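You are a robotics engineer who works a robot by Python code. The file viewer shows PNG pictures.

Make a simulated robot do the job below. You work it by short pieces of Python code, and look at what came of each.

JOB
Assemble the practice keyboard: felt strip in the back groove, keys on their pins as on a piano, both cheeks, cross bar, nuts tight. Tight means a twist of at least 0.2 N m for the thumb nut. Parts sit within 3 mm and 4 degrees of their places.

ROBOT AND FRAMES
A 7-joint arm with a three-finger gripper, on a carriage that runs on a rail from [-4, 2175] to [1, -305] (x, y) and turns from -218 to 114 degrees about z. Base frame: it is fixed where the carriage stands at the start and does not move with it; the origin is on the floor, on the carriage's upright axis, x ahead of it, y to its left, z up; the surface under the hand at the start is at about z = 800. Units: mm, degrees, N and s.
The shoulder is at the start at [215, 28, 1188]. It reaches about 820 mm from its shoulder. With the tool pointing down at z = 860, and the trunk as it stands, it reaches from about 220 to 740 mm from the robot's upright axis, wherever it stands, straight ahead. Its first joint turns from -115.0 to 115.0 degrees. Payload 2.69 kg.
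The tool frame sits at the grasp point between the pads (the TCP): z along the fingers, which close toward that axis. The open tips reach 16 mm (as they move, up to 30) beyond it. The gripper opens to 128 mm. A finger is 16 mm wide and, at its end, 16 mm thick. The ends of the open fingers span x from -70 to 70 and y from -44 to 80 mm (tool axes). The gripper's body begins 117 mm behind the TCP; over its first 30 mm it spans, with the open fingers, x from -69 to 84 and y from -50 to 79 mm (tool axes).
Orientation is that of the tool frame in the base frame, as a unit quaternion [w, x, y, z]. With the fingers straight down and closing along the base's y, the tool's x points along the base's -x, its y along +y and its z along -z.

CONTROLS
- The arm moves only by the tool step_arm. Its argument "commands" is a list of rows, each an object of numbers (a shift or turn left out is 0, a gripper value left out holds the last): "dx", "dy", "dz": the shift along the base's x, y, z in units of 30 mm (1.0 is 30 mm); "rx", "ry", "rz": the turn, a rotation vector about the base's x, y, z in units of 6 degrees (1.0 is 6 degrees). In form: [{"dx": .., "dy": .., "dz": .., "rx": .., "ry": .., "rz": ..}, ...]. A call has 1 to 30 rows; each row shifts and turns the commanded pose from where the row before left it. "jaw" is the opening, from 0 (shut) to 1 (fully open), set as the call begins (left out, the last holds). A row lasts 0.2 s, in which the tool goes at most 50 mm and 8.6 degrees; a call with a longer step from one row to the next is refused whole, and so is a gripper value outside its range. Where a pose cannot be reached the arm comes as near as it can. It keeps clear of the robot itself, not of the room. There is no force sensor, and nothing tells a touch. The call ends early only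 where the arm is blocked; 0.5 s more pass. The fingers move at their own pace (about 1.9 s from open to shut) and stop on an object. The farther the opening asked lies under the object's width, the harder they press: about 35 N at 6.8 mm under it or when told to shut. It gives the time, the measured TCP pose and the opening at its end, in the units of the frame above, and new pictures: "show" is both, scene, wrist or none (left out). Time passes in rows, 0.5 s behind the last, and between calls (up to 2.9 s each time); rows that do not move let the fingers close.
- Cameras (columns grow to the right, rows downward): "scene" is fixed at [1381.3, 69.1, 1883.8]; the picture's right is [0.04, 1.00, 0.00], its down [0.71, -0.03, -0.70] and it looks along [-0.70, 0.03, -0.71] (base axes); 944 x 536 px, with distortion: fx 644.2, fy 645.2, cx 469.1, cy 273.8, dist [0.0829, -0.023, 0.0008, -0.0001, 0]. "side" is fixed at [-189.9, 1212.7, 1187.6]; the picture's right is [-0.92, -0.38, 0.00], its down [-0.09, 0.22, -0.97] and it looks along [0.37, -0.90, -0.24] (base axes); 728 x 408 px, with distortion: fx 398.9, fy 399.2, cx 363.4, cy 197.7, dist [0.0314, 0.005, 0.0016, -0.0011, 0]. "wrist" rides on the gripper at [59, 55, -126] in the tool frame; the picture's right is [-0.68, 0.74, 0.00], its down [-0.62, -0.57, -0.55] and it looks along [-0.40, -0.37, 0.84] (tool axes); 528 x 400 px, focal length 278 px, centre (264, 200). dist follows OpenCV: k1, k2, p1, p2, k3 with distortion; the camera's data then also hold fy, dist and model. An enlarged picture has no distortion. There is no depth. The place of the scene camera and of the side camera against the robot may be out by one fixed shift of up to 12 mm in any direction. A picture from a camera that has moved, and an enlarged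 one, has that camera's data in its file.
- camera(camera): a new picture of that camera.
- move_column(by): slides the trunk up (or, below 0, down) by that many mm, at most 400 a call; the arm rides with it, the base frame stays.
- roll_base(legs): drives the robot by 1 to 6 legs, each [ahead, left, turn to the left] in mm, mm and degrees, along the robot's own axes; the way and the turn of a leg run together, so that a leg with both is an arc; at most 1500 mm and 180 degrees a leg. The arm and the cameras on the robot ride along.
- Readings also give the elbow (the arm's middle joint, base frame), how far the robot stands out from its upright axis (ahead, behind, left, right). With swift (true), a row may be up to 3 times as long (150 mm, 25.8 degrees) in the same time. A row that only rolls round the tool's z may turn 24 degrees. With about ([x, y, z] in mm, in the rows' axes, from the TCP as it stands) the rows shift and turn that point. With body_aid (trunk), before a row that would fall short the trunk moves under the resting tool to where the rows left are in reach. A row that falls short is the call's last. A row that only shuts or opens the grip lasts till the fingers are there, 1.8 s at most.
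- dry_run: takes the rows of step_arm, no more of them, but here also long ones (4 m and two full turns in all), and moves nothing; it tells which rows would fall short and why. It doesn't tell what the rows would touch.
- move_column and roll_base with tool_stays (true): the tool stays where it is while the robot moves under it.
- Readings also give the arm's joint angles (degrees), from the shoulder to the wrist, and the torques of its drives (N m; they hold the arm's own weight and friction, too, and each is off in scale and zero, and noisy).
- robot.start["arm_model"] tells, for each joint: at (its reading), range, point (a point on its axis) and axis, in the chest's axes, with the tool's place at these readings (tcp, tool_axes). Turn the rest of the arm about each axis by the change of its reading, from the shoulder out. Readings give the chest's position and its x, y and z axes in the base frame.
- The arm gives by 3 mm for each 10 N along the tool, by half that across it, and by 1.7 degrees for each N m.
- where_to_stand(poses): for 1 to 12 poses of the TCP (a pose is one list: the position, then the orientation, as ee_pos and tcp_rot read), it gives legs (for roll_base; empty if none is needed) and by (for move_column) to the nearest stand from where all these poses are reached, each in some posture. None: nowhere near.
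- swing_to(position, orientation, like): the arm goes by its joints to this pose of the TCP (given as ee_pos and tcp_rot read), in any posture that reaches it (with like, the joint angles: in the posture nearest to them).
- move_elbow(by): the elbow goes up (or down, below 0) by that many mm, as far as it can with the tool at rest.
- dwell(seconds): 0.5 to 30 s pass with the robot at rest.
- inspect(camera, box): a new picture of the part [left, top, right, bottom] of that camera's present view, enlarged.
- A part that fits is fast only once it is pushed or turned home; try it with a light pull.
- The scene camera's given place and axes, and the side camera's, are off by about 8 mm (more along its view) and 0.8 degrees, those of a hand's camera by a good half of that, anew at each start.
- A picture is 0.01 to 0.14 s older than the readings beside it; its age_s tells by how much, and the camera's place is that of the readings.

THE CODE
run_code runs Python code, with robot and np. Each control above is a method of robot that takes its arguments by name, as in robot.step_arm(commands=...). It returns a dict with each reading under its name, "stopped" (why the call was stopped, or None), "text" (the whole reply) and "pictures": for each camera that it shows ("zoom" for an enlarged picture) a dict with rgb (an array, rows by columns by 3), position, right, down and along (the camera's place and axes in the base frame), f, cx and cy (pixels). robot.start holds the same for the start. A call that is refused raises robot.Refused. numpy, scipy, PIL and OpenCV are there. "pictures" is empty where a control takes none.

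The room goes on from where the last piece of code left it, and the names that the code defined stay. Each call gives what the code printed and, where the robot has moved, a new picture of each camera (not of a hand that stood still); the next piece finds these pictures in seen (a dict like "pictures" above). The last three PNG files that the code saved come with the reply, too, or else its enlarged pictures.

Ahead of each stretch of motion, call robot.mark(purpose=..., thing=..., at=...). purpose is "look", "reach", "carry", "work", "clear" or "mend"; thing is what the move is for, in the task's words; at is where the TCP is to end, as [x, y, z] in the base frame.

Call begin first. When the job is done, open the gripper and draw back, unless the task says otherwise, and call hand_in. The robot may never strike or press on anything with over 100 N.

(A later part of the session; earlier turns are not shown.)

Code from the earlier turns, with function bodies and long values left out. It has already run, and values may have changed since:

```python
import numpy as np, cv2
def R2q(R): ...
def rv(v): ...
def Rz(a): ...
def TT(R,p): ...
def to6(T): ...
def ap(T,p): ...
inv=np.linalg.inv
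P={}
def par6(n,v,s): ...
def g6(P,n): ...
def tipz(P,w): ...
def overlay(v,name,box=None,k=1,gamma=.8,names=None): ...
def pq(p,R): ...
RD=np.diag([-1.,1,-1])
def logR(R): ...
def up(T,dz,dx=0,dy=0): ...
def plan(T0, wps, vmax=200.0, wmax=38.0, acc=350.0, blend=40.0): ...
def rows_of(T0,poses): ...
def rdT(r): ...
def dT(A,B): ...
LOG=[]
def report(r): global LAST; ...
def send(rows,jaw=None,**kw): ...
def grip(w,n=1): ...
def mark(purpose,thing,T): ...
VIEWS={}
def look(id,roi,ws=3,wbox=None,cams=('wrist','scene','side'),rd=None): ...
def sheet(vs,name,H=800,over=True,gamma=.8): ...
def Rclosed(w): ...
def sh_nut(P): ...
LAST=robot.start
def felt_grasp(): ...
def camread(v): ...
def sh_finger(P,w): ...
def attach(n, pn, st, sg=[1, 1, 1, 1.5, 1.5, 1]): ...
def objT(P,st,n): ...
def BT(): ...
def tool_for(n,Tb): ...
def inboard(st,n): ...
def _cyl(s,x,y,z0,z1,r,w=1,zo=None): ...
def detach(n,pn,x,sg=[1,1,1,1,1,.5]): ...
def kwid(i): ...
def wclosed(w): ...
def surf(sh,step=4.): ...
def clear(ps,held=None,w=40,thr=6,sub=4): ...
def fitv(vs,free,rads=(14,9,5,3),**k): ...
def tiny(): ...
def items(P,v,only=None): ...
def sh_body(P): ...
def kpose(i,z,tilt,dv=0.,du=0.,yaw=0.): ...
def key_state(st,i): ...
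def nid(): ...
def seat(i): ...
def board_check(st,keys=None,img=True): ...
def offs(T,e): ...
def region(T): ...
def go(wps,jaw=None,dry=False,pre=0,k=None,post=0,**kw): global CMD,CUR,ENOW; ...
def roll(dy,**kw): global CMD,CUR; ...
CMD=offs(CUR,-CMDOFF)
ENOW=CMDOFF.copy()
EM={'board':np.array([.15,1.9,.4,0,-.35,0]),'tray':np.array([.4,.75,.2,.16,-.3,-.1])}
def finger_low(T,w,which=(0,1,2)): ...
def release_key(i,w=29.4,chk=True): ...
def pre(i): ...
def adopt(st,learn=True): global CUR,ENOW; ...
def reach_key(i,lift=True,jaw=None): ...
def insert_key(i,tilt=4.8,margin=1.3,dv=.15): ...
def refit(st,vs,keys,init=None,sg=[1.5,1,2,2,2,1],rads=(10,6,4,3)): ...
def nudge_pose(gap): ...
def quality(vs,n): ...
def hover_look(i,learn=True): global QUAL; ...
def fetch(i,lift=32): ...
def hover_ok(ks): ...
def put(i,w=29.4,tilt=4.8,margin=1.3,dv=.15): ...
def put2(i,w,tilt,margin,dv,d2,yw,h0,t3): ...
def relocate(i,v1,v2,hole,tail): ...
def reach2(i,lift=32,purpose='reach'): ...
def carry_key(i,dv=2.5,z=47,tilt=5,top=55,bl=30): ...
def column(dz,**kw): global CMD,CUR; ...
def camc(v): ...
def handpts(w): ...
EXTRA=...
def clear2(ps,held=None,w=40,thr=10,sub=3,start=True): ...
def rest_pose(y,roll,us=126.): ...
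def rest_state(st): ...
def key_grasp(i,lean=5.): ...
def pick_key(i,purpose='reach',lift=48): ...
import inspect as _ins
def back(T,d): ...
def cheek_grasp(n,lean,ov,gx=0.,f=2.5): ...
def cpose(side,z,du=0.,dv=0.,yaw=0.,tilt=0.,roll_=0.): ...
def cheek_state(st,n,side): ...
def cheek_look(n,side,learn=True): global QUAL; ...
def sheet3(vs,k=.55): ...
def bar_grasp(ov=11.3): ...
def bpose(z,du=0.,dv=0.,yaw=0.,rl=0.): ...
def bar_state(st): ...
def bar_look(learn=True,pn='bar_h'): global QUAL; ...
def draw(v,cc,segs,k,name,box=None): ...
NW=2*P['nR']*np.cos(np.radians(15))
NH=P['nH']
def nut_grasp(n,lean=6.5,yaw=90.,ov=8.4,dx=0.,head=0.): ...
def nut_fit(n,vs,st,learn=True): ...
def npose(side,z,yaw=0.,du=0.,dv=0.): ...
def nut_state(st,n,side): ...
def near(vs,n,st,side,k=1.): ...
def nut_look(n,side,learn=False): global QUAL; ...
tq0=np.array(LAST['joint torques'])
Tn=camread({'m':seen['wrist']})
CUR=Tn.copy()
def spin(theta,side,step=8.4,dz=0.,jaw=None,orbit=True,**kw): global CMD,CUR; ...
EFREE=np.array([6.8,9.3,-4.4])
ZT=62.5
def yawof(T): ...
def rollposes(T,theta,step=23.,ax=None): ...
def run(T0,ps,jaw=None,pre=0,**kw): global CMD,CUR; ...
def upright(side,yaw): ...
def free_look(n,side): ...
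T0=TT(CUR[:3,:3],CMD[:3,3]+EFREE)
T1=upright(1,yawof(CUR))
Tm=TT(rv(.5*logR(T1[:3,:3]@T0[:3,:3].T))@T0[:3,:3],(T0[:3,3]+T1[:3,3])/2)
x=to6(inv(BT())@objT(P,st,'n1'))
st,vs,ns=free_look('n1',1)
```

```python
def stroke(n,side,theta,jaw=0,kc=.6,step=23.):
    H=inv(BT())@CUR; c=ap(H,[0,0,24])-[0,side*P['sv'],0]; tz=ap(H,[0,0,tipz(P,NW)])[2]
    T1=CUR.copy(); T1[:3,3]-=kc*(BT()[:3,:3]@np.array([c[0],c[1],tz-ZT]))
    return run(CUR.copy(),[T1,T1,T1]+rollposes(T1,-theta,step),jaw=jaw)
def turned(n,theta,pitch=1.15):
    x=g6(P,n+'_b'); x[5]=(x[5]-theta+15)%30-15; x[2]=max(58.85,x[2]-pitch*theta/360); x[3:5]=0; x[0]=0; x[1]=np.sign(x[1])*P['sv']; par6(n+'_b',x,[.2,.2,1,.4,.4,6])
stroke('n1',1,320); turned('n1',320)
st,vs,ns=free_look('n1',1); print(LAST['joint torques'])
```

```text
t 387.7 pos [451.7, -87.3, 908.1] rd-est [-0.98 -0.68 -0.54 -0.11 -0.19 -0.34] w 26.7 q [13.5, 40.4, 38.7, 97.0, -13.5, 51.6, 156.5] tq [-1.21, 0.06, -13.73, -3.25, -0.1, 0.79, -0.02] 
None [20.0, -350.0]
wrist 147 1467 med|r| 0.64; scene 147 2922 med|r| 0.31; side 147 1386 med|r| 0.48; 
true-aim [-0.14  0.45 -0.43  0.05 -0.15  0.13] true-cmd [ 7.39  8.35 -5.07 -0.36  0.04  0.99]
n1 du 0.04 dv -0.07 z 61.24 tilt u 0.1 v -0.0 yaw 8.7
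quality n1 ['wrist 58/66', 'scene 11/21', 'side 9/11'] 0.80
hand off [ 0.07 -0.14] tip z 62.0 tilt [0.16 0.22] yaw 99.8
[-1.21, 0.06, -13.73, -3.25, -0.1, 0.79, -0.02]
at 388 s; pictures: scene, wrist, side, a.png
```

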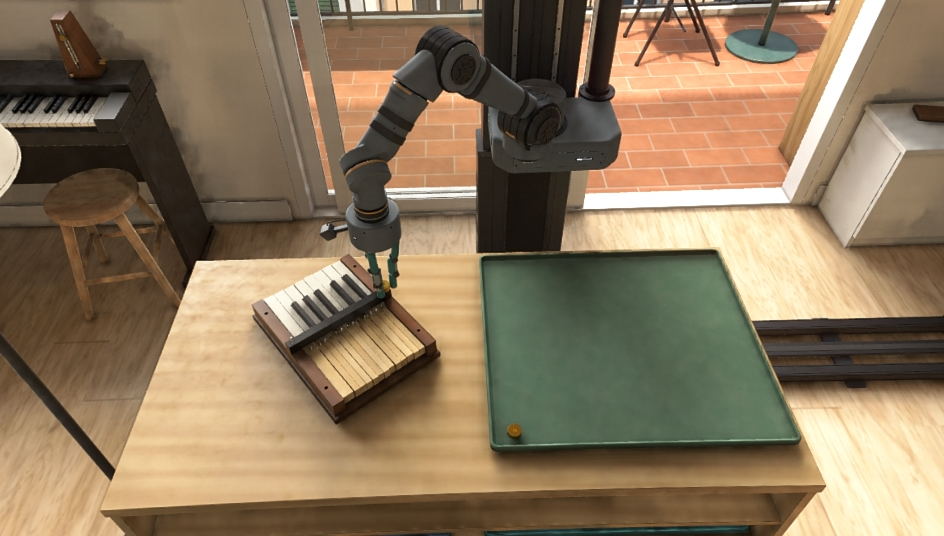

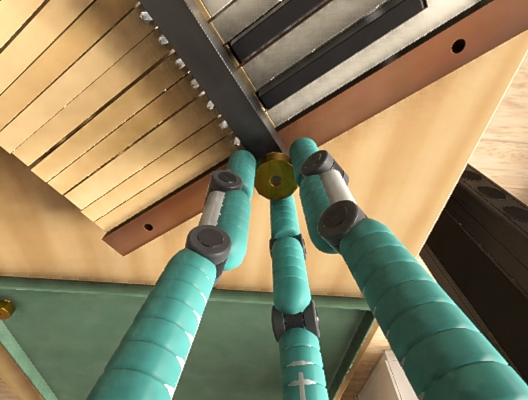

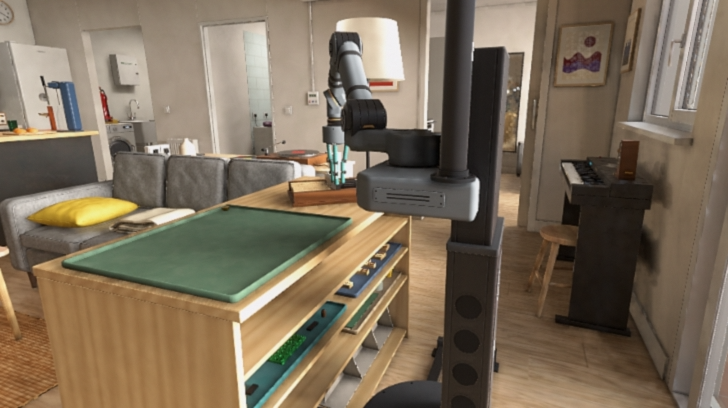

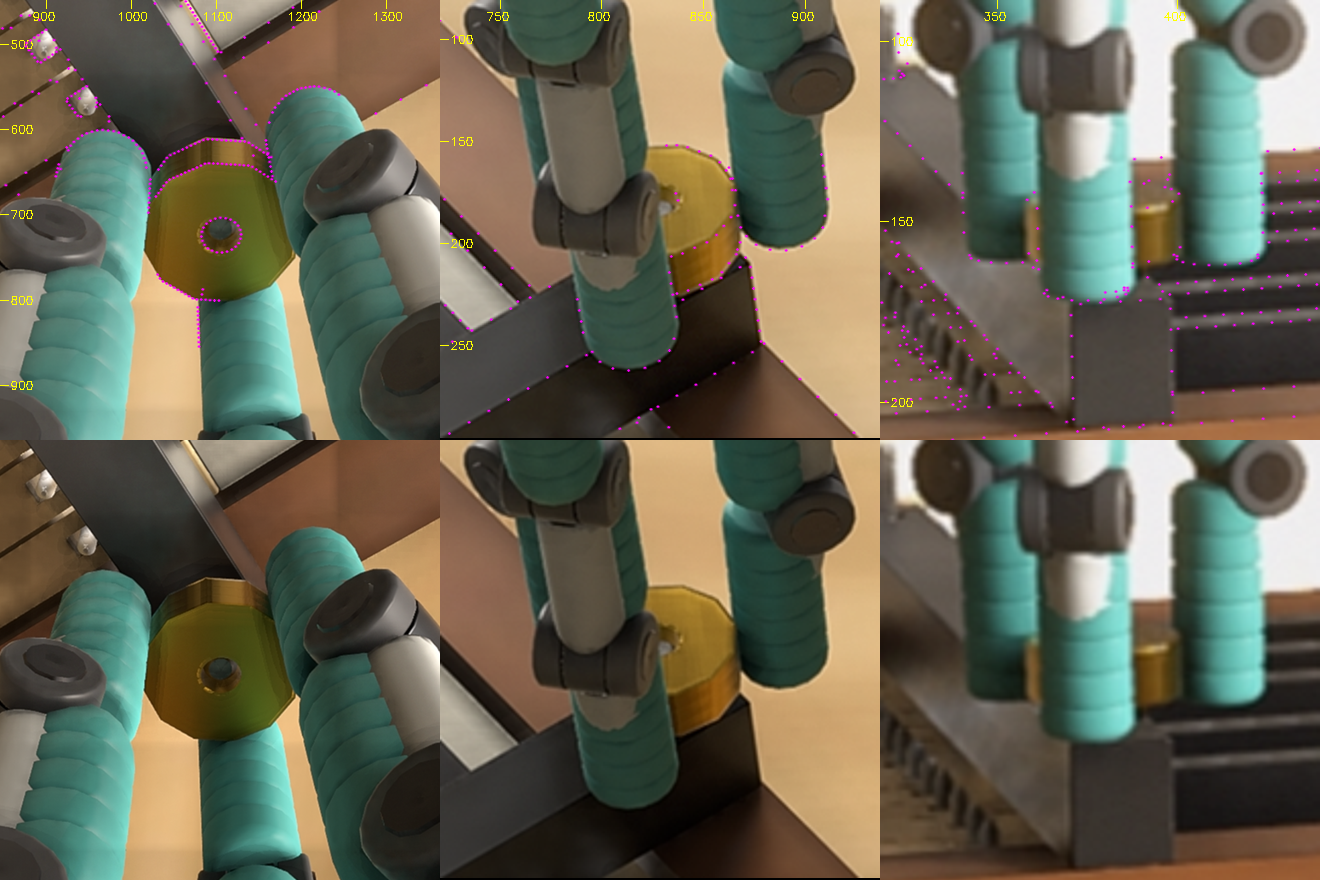

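```python
def rewind(theta,jaw=37): return run(CUR.copy(),rollposes(CUR,theta),jaw=jaw,pre=1)
def turned(n,theta,pitch=1.):
    x=g6(P,n+'_b'); x[5]=(x[5]-theta+15)%30-15; x[2]=max(58.85,x[2]-pitch*theta/360); x[3:5]=0; x[0]=0; x[1]=np.sign(x[1])*P['sv']; par6(n+'_b',x,[.2,.2,1,.4,.4,6])
for j in range(2):
    rewind(330); st,vs,ns=free_look('n1',1); z0=ns[2]; assert z0>59.95
    stroke('n1',1,330); turned('n1',330); st,vs,ns=free_look('n1',1)
    assert abs(LAST['joint torques'][6])<.2 and .5<z0-ns[2]<1.4
```

```text
t 391.9 pos [453.0, -86.8, 908.7] rd-est [ 0.46 -0.63  0.49 -0.2   0.38 -0.14] w 36.6 q [57.1, -20.7, 35.8, 102.6, -12.8, 48.7, -155.6] tq [-0.72, 0.01, -12.66, -4.16, -0.07, 0.07, -0.13] 
None [350.0, -20.0]
wrist 148 1582 med|r| 0.82; scene 148 2948 med|r| 0.31; side 148 1413 med|r| 0.49; 
true-aim [ 0.68  0.09  1.15 -0.11  0.34 -0.11] true-cmd [ 8.07  8.44 -3.93 -0.4   0.56  0.88]
n1 du 0.01 dv -0.11 z 61.26 tilt u 0.0 v 0.1 yaw 4.2
quality n1 ['wrist 86/114', 'scene 25/49', 'side 20/26'] 0.69
hand off [ 0.56 -0.48] tip z 63.1 tilt [-0.09  0.23] yaw 69.7
t 396.5 pos [451.6, -86.4, 909.5] rd-est [-1.17 -0.34  0.51  0.04 -0.13 -0.11] w 26.5 q [12.9, 41.0, 38.9, 96.3, -14.0, 52.2, 156.2] tq [-1.07, 0.13, -12.34, -2.75, -0.19, 0.94, -0.03] 
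None [20.0, -350.0]
wrist 149 1459 med|r| 0.67; scene 149 2926 med|r| 0.32; side 149 1389 med|r| 0.48; 
true-aim [-0.03 -0.12 -0.54  0.18 -0.    0.63] true-cmd [ 8.04  8.31 -4.46 -0.45  0.28  1.51]
n1 du 0.04 dv -0.05 z 60.28 tilt u 0.0 v -0.0 yaw 3.8
quality n1 ['wrist 50/62', 'scene 9/20', 'side 10/13'] 0.73
hand off [ 0.12 -0.24] tip z 62.2 tilt [-0.08  0.29] yaw 100.3
t 400.6 pos [450.2, -85.6, 907.2] rd-est [-2.54  0.59 -1.25  0.01  0.09 -0.5 ] w 37.2 q [56.1, -18.8, 35.8, 103.5, -12.2, 47.8, -156.6] tq [-0.72, -0.19, -12.91, -3.98, -0.03, -0.05, -0.01] 
None [350.0, -20.0]
wrist 150 1628 med|r| 0.84; scene 150 2941 med|r| 0.32; side 150 1418 med|r| 0.49; 
true-aim [-1.54  0.23 -0.13  0.18  0.04 -0.44] true-cmd [ 6.5   8.54 -4.59 -0.07  0.5   1.07]
n1 du 0.03 dv -0.11 z 60.33 tilt u -0.0 v 0.1 yaw 0.6
quality n1 ['wrist 90/120', 'scene 22/49', 'side 19/26'] 0.67
hand off [-0.86  0.95] tip z 62.1 tilt [0.16 0.46] yaw 69.8
t 405.4 pos [451.0, -86.0, 906.7] rd-est [-0.95  0.1  -1.87  0.05 -0.02 -0.55] w 26.2 q [14.2, 39.2, 38.9, 96.8, -13.9, 52.0, 156.8] tq [-2.92, -1.1, -14.15, -4.36, 0.6, 0.41, -0.03] 
None [20.0, -350.0]
wrist 151 1461 med|r| 0.67; scene 151 2917 med|r| 0.32; side 151 1400 med|r| 0.49; 
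true-aim [ 0.73 -0.17 -0.59  0.12 -0.06 -0.03] true-cmd [ 7.22  8.38 -5.18 -0.19  0.34  1.04]
n1 du 0.03 dv -0.04 z 59.35 tilt u 0.0 v -0.1 yaw 0.1
quality n1 ['wrist 52/61', 'scene 10/20', 'side 7/12'] 0.74
hand off [ 0.07 -0.16] tip z 61.7 tilt [0.03 0.54] yaw 99.8
at 405 s; pictures: scene, wrist, side, a.png
```

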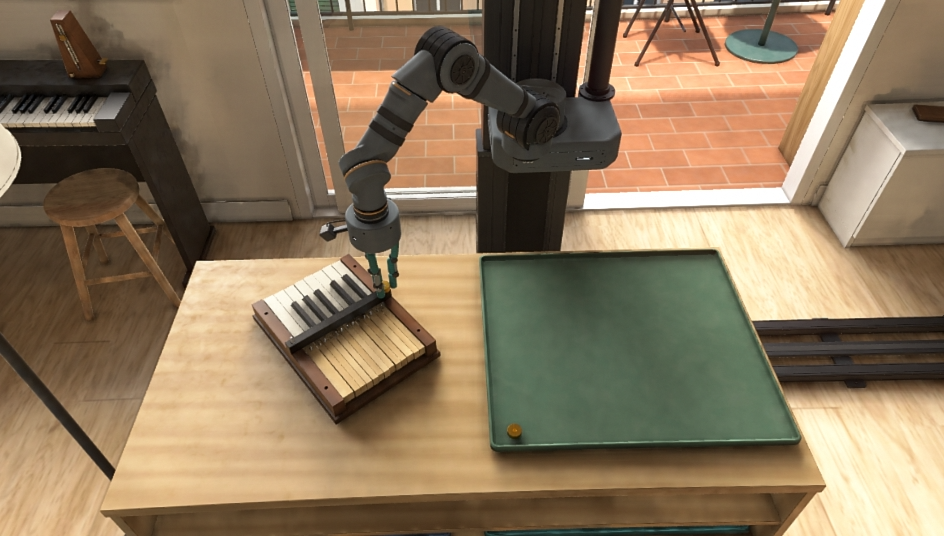

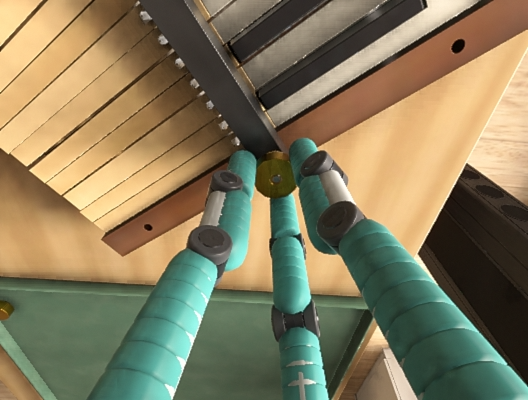

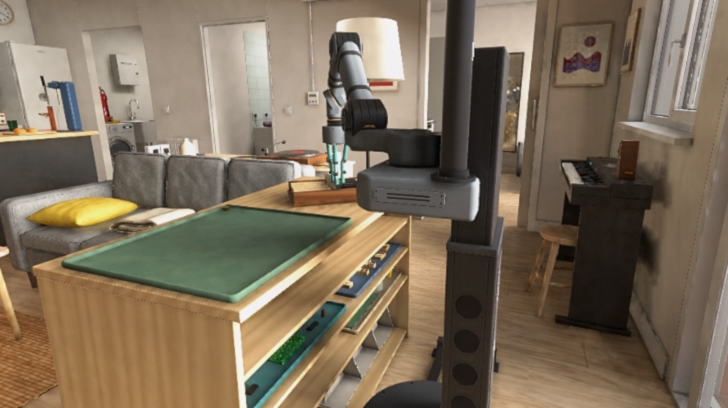

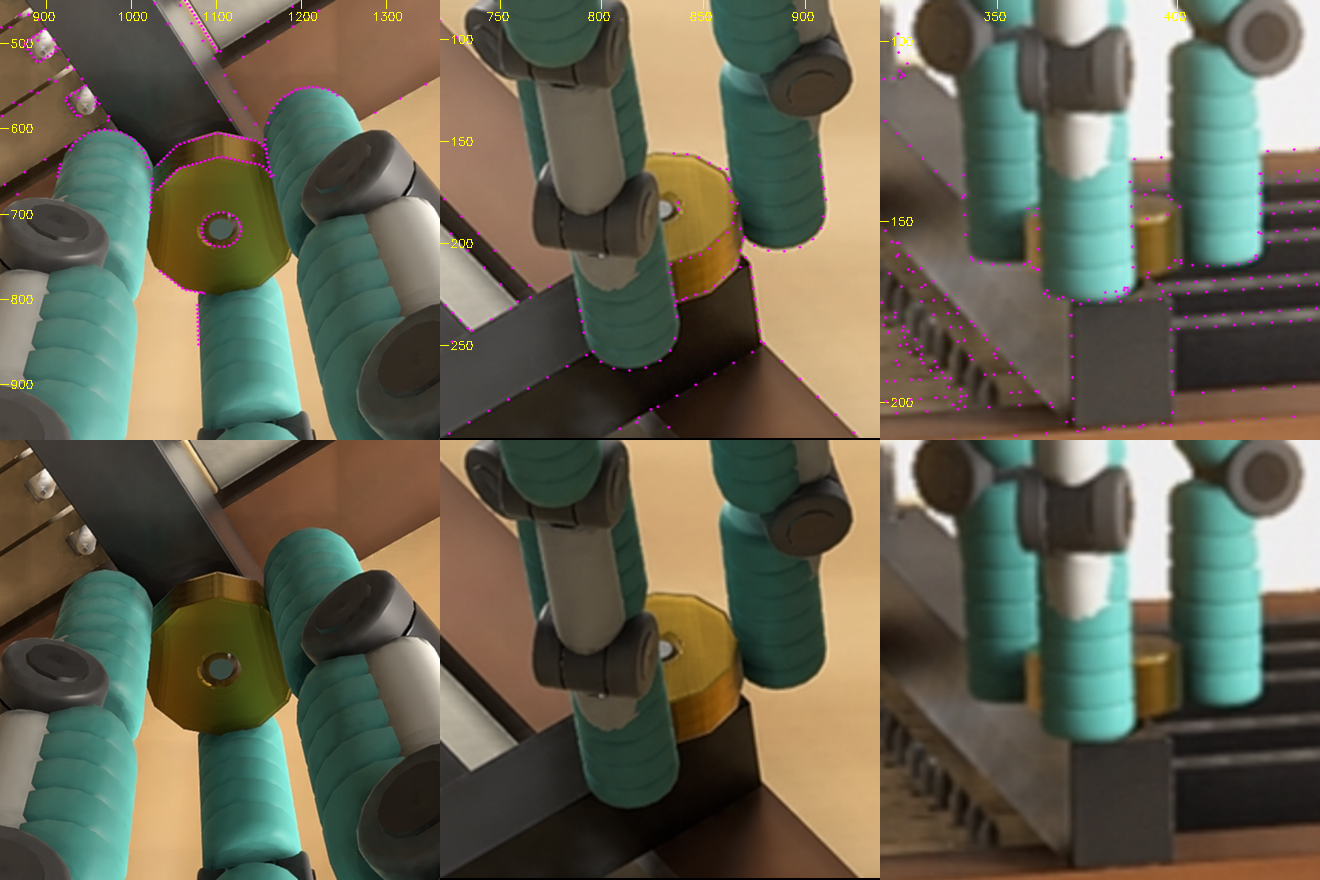

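```python
print('J7 free',np.mean([l['joint torques'][6] if isinstance(l,dict) else np.nan for l in LOG[-12:]]) if isinstance(LOG[-1],dict) else type(LOG[-1]))
rewind(330); st,vs,ns=free_look('n1',1); z0=ns[2]
stroke('n1',1,120); turned('n1',120); tot=120
def snug(th,step=23.): return run(CUR.copy(),rollposes(CUR,-th,step))
while abs(LAST['joint torques'][6]+.05)<.15 and tot<320:
    snug(20); tot+=20; turned('n1',20)
print('total',tot); st,vs,ns=free_look('n1',1)
```

```text
J7 free <class 'tuple'>
t 409.7 pos [450.1, -84.6, 906.9] rd-est [-2.58  1.66 -1.08 -0.54 -0.05 -0.03] w 36.9 q [54.9, -17.6, 35.3, 104.5, -12.4, 47.0, -156.2] tq [0.07, -0.45, -12.96, -3.9, -0.02, -0.1, -0.03] 
None [350.0, -20.0]
wrist 152 1637 med|r| 0.77; scene 152 2935 med|r| 0.33; side 152 1409 med|r| 0.50; 
true-aim [-1.07  1.82  0.38 -0.44  0.01 -0.12] true-cmd [ 6.15 10.19 -4.8  -0.43  0.41  0.91]
n1 du 0.06 dv -0.07 z 59.29 tilt u 0.1 v 0.1 yaw -2.4
quality n1 ['wrist 98/126', 'scene 27/43', 'side 15/26'] 0.72
hand off [0.34 1.75] tip z 62.1 tilt [0.02 0.11] yaw 69.7
t 412.1 pos [451.6, -86.5, 907.1] rd-est [-0.49 -1.1  -1.49 -0.01 -0.   -0.22] w 25.9 q [42.9, -0.3, 34.7, 105.6, -11.8, 46.3, -41.0] tq [-1.37, -0.47, -15.57, -5.73, 0.19, -0.72, -0.02] 
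None [230.0, -140.0]
t 412.6 pos [451.6, -86.5, 907.0] rd-est [-0.49 -1.1  -1.59  0.23 -0.07  0.  ] w 25.9 q [40.1, 3.7, 34.7, 105.5, -11.8, 46.2, -22.5] tq [-1.05, -0.21, -14.64, -5.35, 0.27, -0.62, 0.04] 
None [210.0, -160.0]
t 413.2 pos [451.6, -86.6, 907.0] rd-est [-0.49 -1.2  -1.59  0.28 -0.02  0.32] w 25.9 q [37.3, 7.7, 34.8, 105.4, -11.9, 46.3, -4.0] tq [-1.25, -0.45, -15.48, -5.91, 0.34, -0.52, 0.39] 
None [190.0, -180.0]
total 160
wrist 153 730 med|r| 0.56; scene 153 2914 med|r| 0.31; side 153 1401 med|r| 0.47; 
true-aim [ 0.31 -0.5  -1.01  0.01  0.01  0.93] true-cmd [ 6.46  9.7  -5.82  0.56 -0.22  1.85]
n1 du 0.02 dv 0.03 z 59.05 tilt u -0.2 v -0.0 yaw -12.2
quality n1 ['wrist 37/60', 'scene 16/24', 'side 13/22'] 0.62
hand off [0.08 0.03] tip z 61.3 tilt [ 0.02 -0.09] yaw -89.4
at 413 s; pictures: scene, wrist, side, a.png
```

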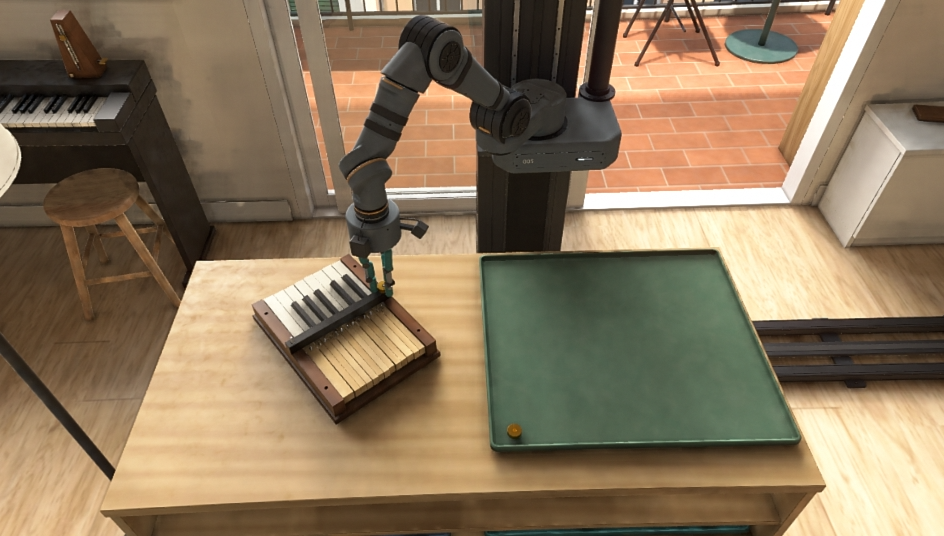

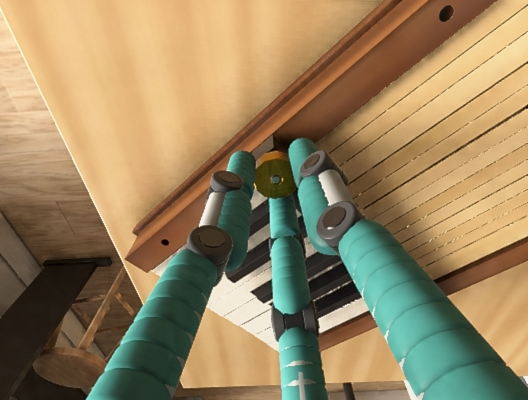

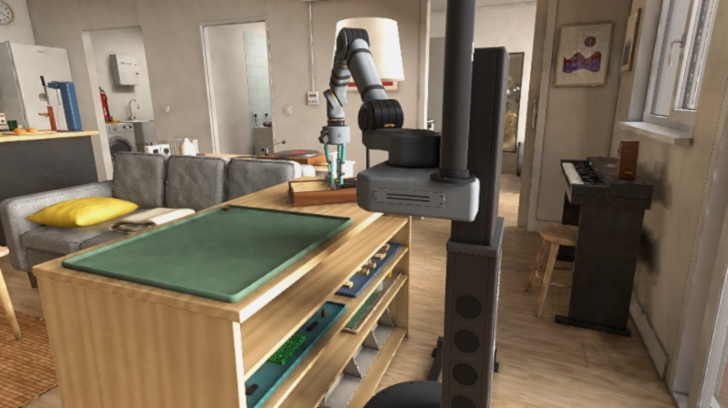

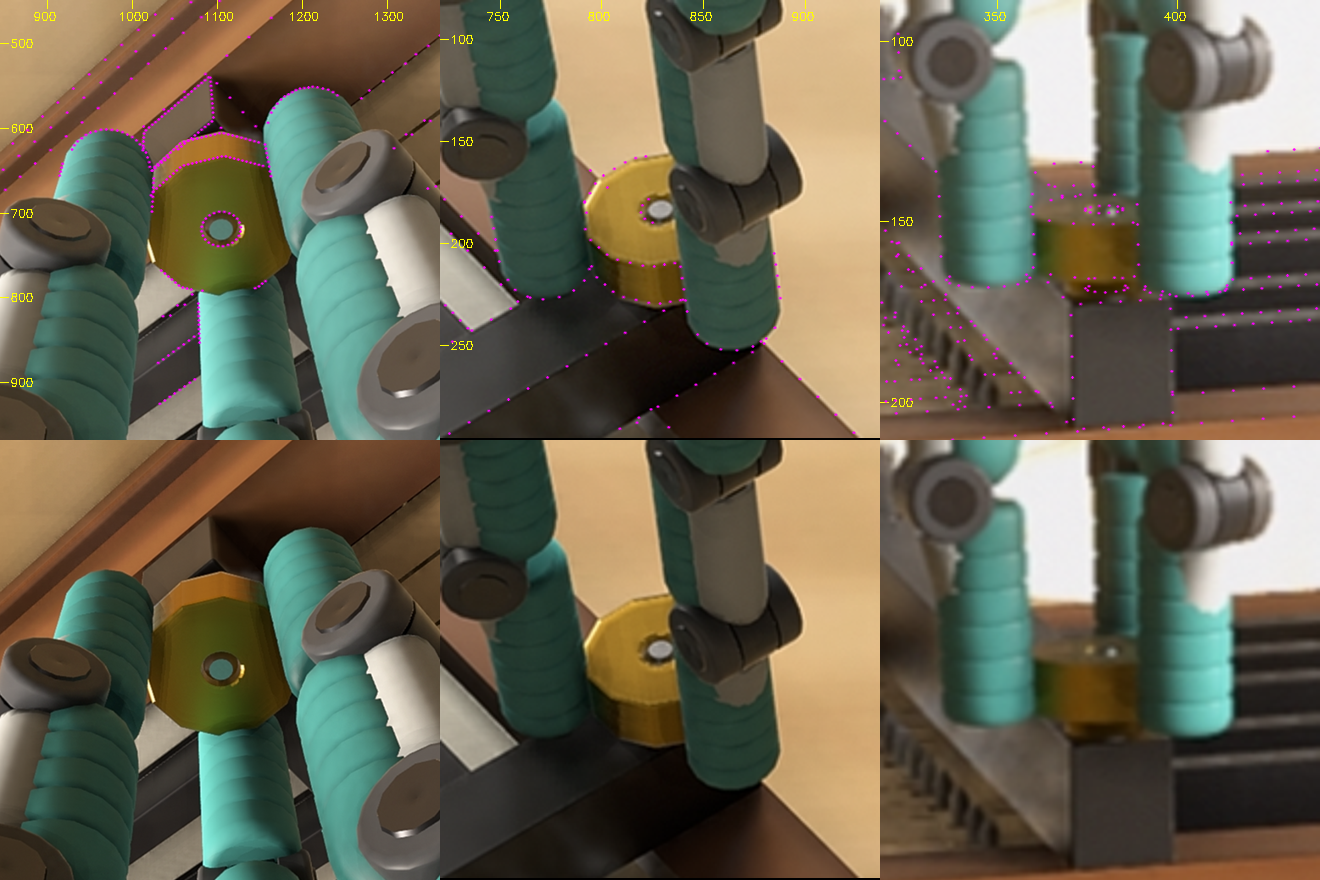

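```python
board_check(st); tiny()
EXTRA['rimR']=[303,118,800,802,131,819]
G=nut_grasp('n0',lean=6.2,yaw=95.,dx=-1.5,head=3.); print(G.round(2),'wrist',ap(G,[0,0,-280]))
print(clear2([up(G,24),G],w=35.5,thr=12,start=False))
DY=-132
H1=up(G,30,0,-DY); M=up(H1,30,-95,-115); M[:3,:3]=Rz(52)@RD
wps=[(up(CUR,34),90,12),(M,200,60),(up(H1,14),150,12),(H1,60)]
ps=plan(CUR,wps,wmax=41); print(len(ps),clear2(ps,w=35.5,thr=20))
print([np.round(to6(p@inv(TT(RD,[0,0,0]))),0).tolist() for p in ps[:5]+ps[5::3]])
for q in EM: EM[q]=np.r_[7.,9.2,-4.5,ENOW[3:5],1.]
_=go(wps+[(up(G,0,0,-DY),60)],dry=True,wmax=41)
```

```text
scene 153 2889 med|r| 0.19; side 153 1354 med|r| 0.44; 
board moved [-0.33 -0.1  -0.   -0.    0.    0.01]
k0 hole du 1.18 dv -0.35 z 12.88 | front dv -0.56 z 13.07 | tail dv -0.16 z 12.72 | roll -0.17 tilt -0.07 yaw 0.08
k1 hole du 1.08 dv -0.43 z 13.12 | front dv -0.43 z 13.02 | tail dv -0.44 z 13.25 | roll -0.75 tilt 0.05 yaw -0.00
k2 hole du 1.06 dv 0.08 z 12.81 | front dv -0.29 z 13.01 | tail dv 0.41 z 12.63 | roll -0.23 tilt -0.07 yaw 0.14
k3 hole du -0.92 dv 0.32 z 12.60 | front dv -0.36 z 12.91 | tail dv 0.93 z 12.32 | roll -0.40 tilt -0.11 yaw 0.25
k4 hole du -0.31 dv 0.37 z 12.35 | front dv -0.46 z 13.66 | tail dv 1.43 z 10.65 | roll -0.17 tilt -0.69 yaw 0.44
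k5 hole du -0.16 dv -0.46 z 12.98 | front dv -0.01 z 13.15 | tail dv -0.87 z 12.84 | roll -0.25 tilt -0.06 yaw -0.17
k7 hole du -0.76 dv -0.54 z 12.93 | front dv -0.19 z 13.21 | tail dv -0.85 z 12.67 | roll 1.12 tilt -0.11 yaw -0.13
k8 hole du 0.91 dv 0.32 z 12.68 | front dv 0.18 z 13.06 | tail dv 0.49 z 12.19 | roll -0.11 tilt -0.20 yaw 0.07
k9 hole du 1.73 dv 0.02 z 13.89 | front dv -0.35 z 13.96 | tail dv 0.36 z 13.82 | roll 0.38 tilt -0.03 yaw 0.14
k10 hole du 1.01 dv -0.03 z 13.54 | front dv -0.55 z 13.69 | tail dv 0.43 z 13.41 | roll 0.11 tilt -0.05 yaw 0.19
k11 hole du 0.89 dv -0.33 z 12.92 | front dv -0.14 z 13.12 | tail dv -0.58 z 12.66 | roll -0.94 tilt -0.11 yaw -0.10
k12 hole du 0.05 dv 0.16 z 12.80 | front dv 0.55 z 13.03 | tail dv -0.18 z 12.58 | roll -0.42 tilt -0.09 yaw -0.14
felt [126.37  -0.04   0.09  -0.1   -0.07   0.15]
bar [ 0.19 -0.76 37.24 -0.02 -0.13 -0.03]
cA [  -0.17 -107.65   -0.08   -0.09   -0.04    0.02]
cB [ -0.03 107.46  -0.15  -0.01  -0.02   0.01]
n1 [  0.04 107.47  58.76  -0.07  -0.08 -11.73]
k6 hole du -0.65 dv -0.15 z 12.69 | front dv -0.69 z 13.27 | tail dv 0.55 z 11.95 | roll -0.63 tilt -0.31 yaw 0.29
[[  0.09  -0.99   0.11 758.51]
 [ -1.    -0.09   0.01 167.07]
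 [  0.    -0.11  -0.99 843.44]
 [  0.     0.     0.     1.  ]] wrist [ 728.31  165.48 1121.8 ]
{'fing-n0': '4.0@100%', 'fing-trayfloor': '1.4@100%', 'fing-table': '9.1@100%', 'fing-rimR': '7.2@100%', 'fing-rimB': '1.7@100%'}
26 {'fing-board': '14.7@2%', 'fing-k4': '18.6@1%', 'fing-bar': '4.1@1%', 'fing-n1': '4.4@3%'}
[[452.0, -86.0, 914.0, 0.0, -0.0, -52.0], [452.0, -86.0, 930.0, 0.0, -0.0, -52.0], [456.0, -81.0, 941.0, 0.0, -0.0, -50.0], [463.0, -72.0, 940.0, 0.0, -0.0, -46.0], [476.0, -56.0, 937.0, 0.0, -0.0, -40.0], [492.0, -35.0, 934.0, 0.0, -0.0, -32.0], [541.0, 27.0, 926.0, -0.0, -0.0, -8.0], [589.0, 89.0, 917.0, -0.0, -0.0, 16.0], [638.0, 151.0, 908.0, -0.0, -0.0, 39.0], [681.0, 205.0, 901.0, -1.0, -0.0, 60.0], [720.0, 252.0, 894.0, -4.0, -0.0, 77.0], [754.0, 294.0, 888.0, -6.0, 0.0, 93.0]]
29 rows; every row is in reach
at 413 s; pictures: scene, wrist, side, a.png
```

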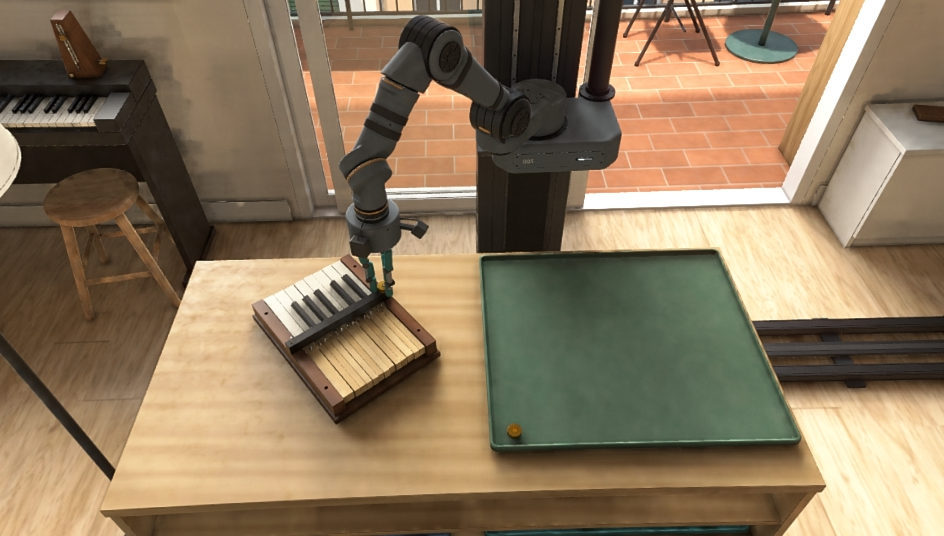

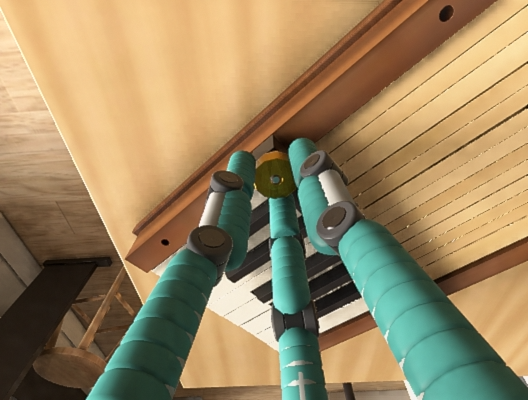

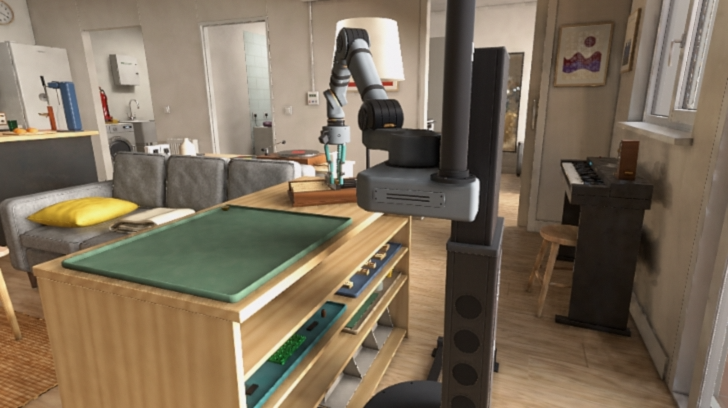

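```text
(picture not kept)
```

```python
mark('clear','thumb nut',up(CUR,34)); grip(35.5)
mark('reach','thumb nut',G); go(wps,wmax=41); roll(DY)
st,vs=look(nid(),['F','n0'],wbox=[0,0,528,300]); sd=fitv(vs,[]); adopt(st); q=quality(vs,'n0'); d=dT(G,CUR); print(d); sheet3(vs)
```

```text
t 413.8 pos [453.5, -86.3, 908.9] rd-est [ 1.1  -0.4   1.33  0.11 -0.08 -1.23] w 35.6 q [37.2, 7.7, 34.6, 105.0, -12.0, 46.8, -3.4] tq [-0.98, -0.37, -12.37, -4.01, -0.09, 0.03, -0.01] 
26 rows t 419.5 pos [757.7, 297.1, 873.4] rd-est [-0.81 -1.97 -0.04 -1.03  0.8  -0.59] w 35.6 q [5.3, -9.9, 71.8, 34.6, -24.4, 80.9, -111.6] tq [-0.13, -0.87, -18.22, -5.03, -0.06, -0.27, -0.01] 
t 421.1 pos [757.8, 163.9, 872.3] rd-est [-0.71 -3.17 -1.14 -0.89  0.81 -0.26] w 35.6 q [5.3, -9.8, 71.9, 34.4, -24.4, 80.9, -112.0] tq [-0.85, -0.49, -17.81, -5.5, -0.01, -0.15, -0.06] 
[-0.6, 129.4, 0.8] [0.0, 129.2, 1128.3]
wrist 154 131 med|r| 0.36; scene 154 99 med|r| 0.33; side 154 77 med|r| 0.43; 
true-aim [-0.28 -3.35  0.18 -0.88  0.9  -0.3 ] true-cmd [ 6.72  5.85 -4.32 -0.32  0.68  0.7 ]
quality n0 ['wrist 71/79', 'scene 51/61', 'side 29/31'] 0.88
[  0.28   3.35 -30.18   0.88  -0.9    0.3 ]
at 421 s; pictures: scene, wrist, side, a.png, b.png
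```

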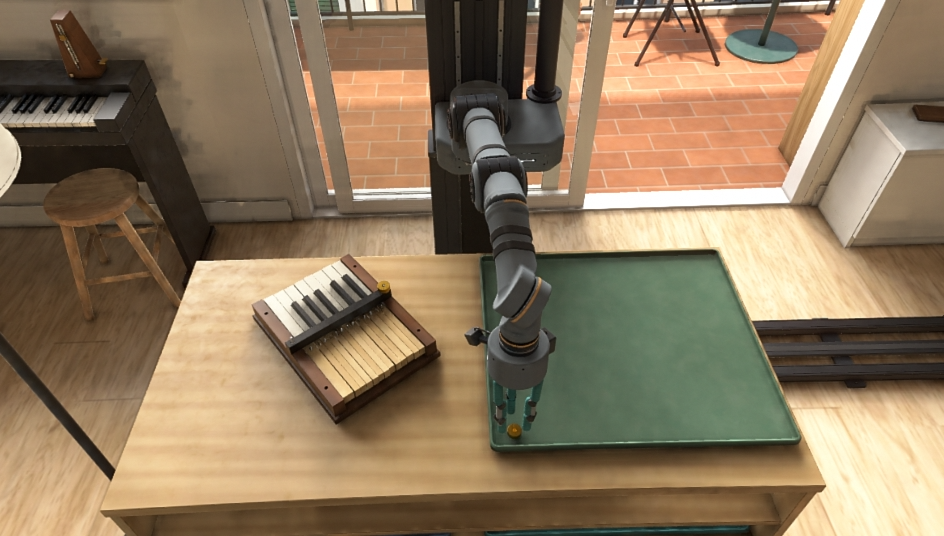

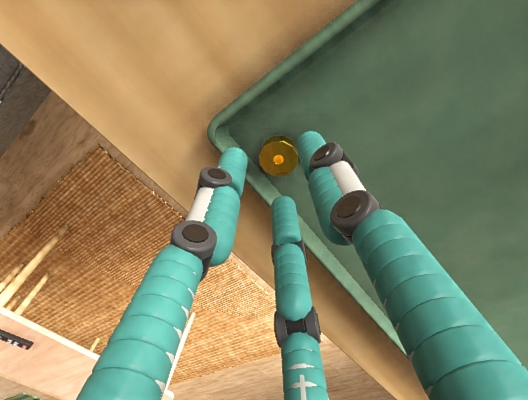

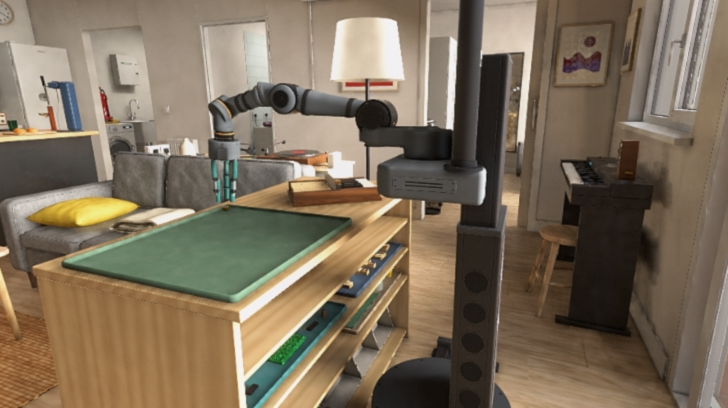

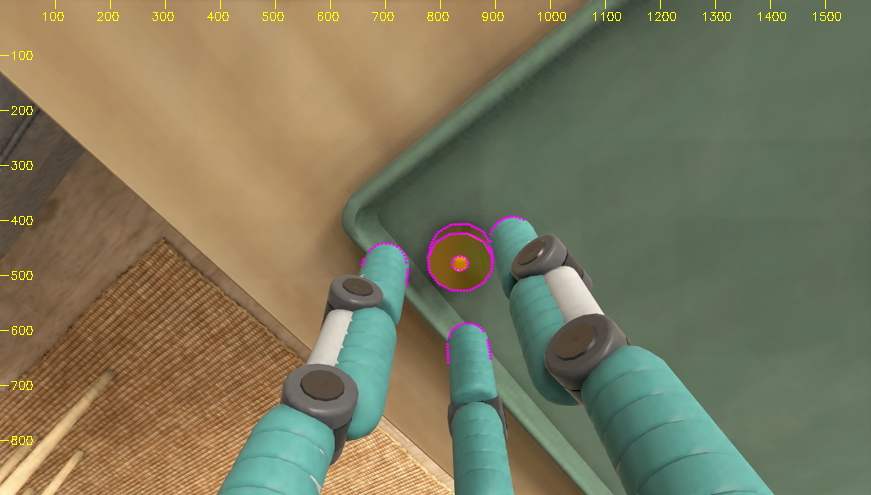

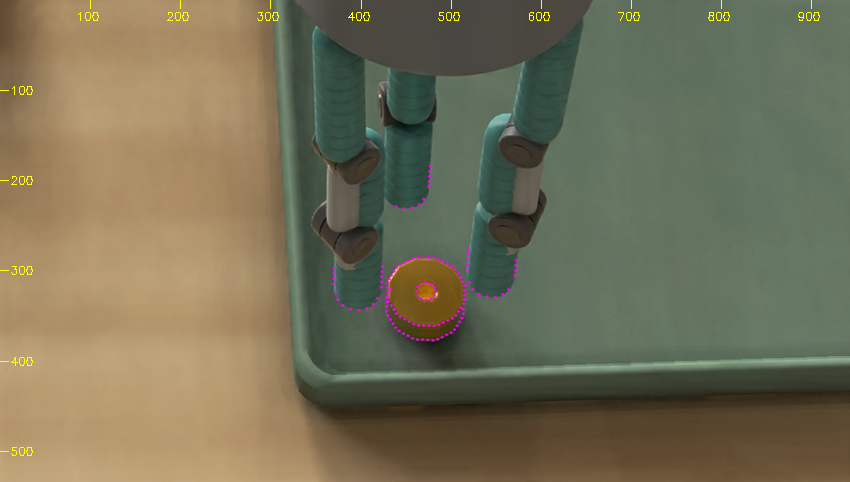

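```python
for q in EM: EM[q]=np.r_[6.9,6.6,-4.5,-.32,.68,.8]
stb,vb=look(nid(),['board'],cams=('scene','side')); board_check(stb); print(g6(P,'board_t'))
go([(up(G,12),35,2),(G,20)],acc=120,k=.6)
st,vs=look(nid(),['F','n0'],wbox=[0,0,528,300]); sd=fitv(vs,[]); adopt(st); d=dT(G,CUR); print(d); assert abs(d[2])<1.8 and np.abs(d[:2]).max()<2.8
grip(0,2); n='n0'
st,vs=look(nid(),['F','n0'],wbox=[0,0,400,300],ws=4)
x=to6(CUR@TT(np.eye(3),[0,0,tipz(P,NW)+5.4])@inv(TT(RD,[0,0,0]))@TT(Rz(-85),[0,0,0])); x[3:5]*=.5; print(x)
par6(n+'_1',x,[2,2,2,5,5,10]); st['obj'][n]=('world',n+'_1')
sd=fitv(vs,[n+'_1']); adopt(st); print(g6(P,n+'_1')); q=quality(vs,n); attach(n,n+'_h',st,[.6,.6,1.5,3,3,5]); h0=g6(P,n+'_h'); print(h0,'overlap',tipz(P,NW)+h0[2]+NH)
w0=LAST['grip_width']; assert 25<w0<28 and q>.55
mark('carry','thumb nut',TT(RD,ap(BT(),[0,-P['sv'],63+35])))
go([(up(CUR,14,-3),30,6),(up(CUR,44,-25,-5),55)],acc=80,k=.7)
assert abs(LAST['grip_width']-w0)<1.5,'lost'
st,vs=look(nid(),['F','n0'],wbox=[0,0,400,300],ws=4); nut_fit('n0',vs,st)
overlay(vs[0],'a.png',box=[850,450,1450,900],k=1.3); overlay(vs[1],'b.png')
```

```text
scene 155 2933 med|r| 0.19; side 155 1604 med|r| 0.45; 
board moved [-0.32 -0.11 -0.   -0.    0.    0.02]
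k0 hole du 1.07 dv -0.28 z 12.74 | front dv -0.46 z 12.96 | tail dv -0.12 z 12.55 | roll -0.11 tilt -0.08 yaw 0.06
k1 hole du 0.99 dv -0.40 z 13.04 | front dv -0.37 z 12.97 | tail dv -0.43 z 13.12 | roll -0.73 tilt 0.04 yaw -0.01
k2 hole du 0.48 dv 0.52 z 12.03 | front dv 0.18 z 12.30 | tail dv 0.82 z 11.79 | roll 0.09 tilt -0.10 yaw 0.12
k3 hole du -1.33 dv 0.40 z 12.02 | front dv -0.26 z 12.39 | tail dv 1.00 z 11.69 | roll -0.86 tilt -0.14 yaw 0.25
k4 hole du -0.32 dv 0.37 z 12.18 | front dv -0.43 z 13.41 | tail dv 1.42 z 10.59 | roll -0.26 tilt -0.65 yaw 0.43
k5 hole du -0.16 dv -0.46 z 13.01 | front dv 0.03 z 13.19 | tail dv -0.90 z 12.85 | roll -0.25 tilt -0.07 yaw -0.18
k7 hole du -0.69 dv -0.61 z 13.01 | front dv -0.24 z 13.30 | tail dv -0.94 z 12.75 | roll 0.98 tilt -0.11 yaw -0.14
k8 hole du 0.94 dv 0.31 z 12.67 | front dv 0.20 z 13.04 | tail dv 0.46 z 12.20 | roll -0.12 tilt -0.19 yaw 0.06
k9 hole du 1.63 dv 0.02 z 13.79 | front dv -0.32 z 13.89 | tail dv 0.32 z 13.71 | roll 0.25 tilt -0.04 yaw 0.12
k10 hole du 1.04 dv -0.04 z 13.55 | front dv -0.51 z 13.68 | tail dv 0.39 z 13.43 | roll 0.09 tilt -0.05 yaw 0.17
k11 hole du 0.95 dv -0.33 z 12.93 | front dv -0.09 z 13.11 | tail dv -0.63 z 12.71 | roll -0.96 tilt -0.09 yaw -0.12
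k12 hole du 0.14 dv 0.14 z 12.91 | front dv 0.57 z 13.14 | tail dv -0.24 z 12.70 | roll -0.39 tilt -0.09 yaw -0.16
felt [126.37  -0.04   0.09  -0.1   -0.07   0.15]
bar [ 0.25 -0.86 37.31 -0.02 -0.05 -0.01]
cA [  -0.17 -107.64   -0.07   -0.09   -0.04    0.01]
cB [  0.1  107.43  -0.07  -0.02  -0.03  -0.01]
n1 [  0.04 107.49  58.76  -0.21  -0.21 -13.55]
k6 hole du -0.59 dv -0.16 z 12.67 | front dv -0.66 z 13.21 | tail dv 0.49 z 11.98 | roll -0.69 tilt -0.28 yaw 0.27
[ 517.87 -170.99  816.97   -0.      0.     37.8 ]
7 rows t 422.8 pos [758.3, 165.8, 842.7] rd-est [-0.21 -1.27 -0.74 -0.28  0.11 -0.39] w 35.6 q [6.6, -11.5, 74.3, 36.8, -21.3, 73.9, -109.3] tq [-0.11, -0.87, -18.67, -4.88, -0.03, -0.27, -0.02] 
wrist 156 133 med|r| 0.49; scene 156 90 med|r| 0.36; side 156 67 med|r| 0.48; 
true-aim [ 1.34 -1.04 -0.56 -0.28  0.16 -0.36] true-cmd [ 8.13  5.11 -4.95 -0.59  0.85  0.38]
[-1.34  1.04  0.56  0.28 -0.16  0.36]
t 424.0 pos [758.2, 166.2, 843.0] rd-est [-1.65  0.17  0.12 -0.04 -0.06  0.62] w 26.4 q [6.7, -11.6, 74.3, 36.9, -21.2, 73.9, -109.8] tq [-0.41, -0.1, -17.82, -5.15, -0.21, -0.3, -0.1] 
[763.49 166.03 808.41  -0.5   -2.97   9.66]
wrist 157 110 med|r| 0.44; scene 157 75 med|r| 0.47; side 157 56 med|r| 0.29; 
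true-aim [-0.47  0.41  0.53  0.01 -0.09  0.57] true-cmd [ 7.66  5.52 -4.42 -0.59  0.75  0.95]
[762.99 166.63 809.54  -1.09  -3.39  14.64]
quality n0 ['wrist 45/61', 'scene 28/40', 'side 22/25'] 0.75
[  0.15   0.01 -34.06   0.38   2.55 -80.57] overlap 8.99979153720236
9 rows t 426.8 pos [734.6, 163.1, 886.8] rd-est [ 0.22  1.66 -0.61 -0.05  0.04  0.05] w 26.4 q [12.4, -19.1, 61.5, 53.9, -19.8, 68.7, -106.2] tq [-1.06, -0.24, -17.68, -5.37, -0.15, -0.24, -0.04] 
wrist 158 109 med|r| 0.44; scene 158 75 med|r| 0.19; side 158 88 med|r| 0.50; 
true-aim [ 0.    1.48  0.45 -0.02 -0.03  0.01] true-cmd [ 7.62  7.09 -4.02 -0.58  0.72  0.89]
in hand [  0.4    0.22 -34.     1.83   2.93 -80.65] axis tilt (x,y) [-1.33 -3.19] overlap 9.1
quality n0 ['wrist 57/61', 'scene 36/40', 'side 21/25'] 0.90
at 427 s; pictures: scene, wrist, side, a.png, b.png
```

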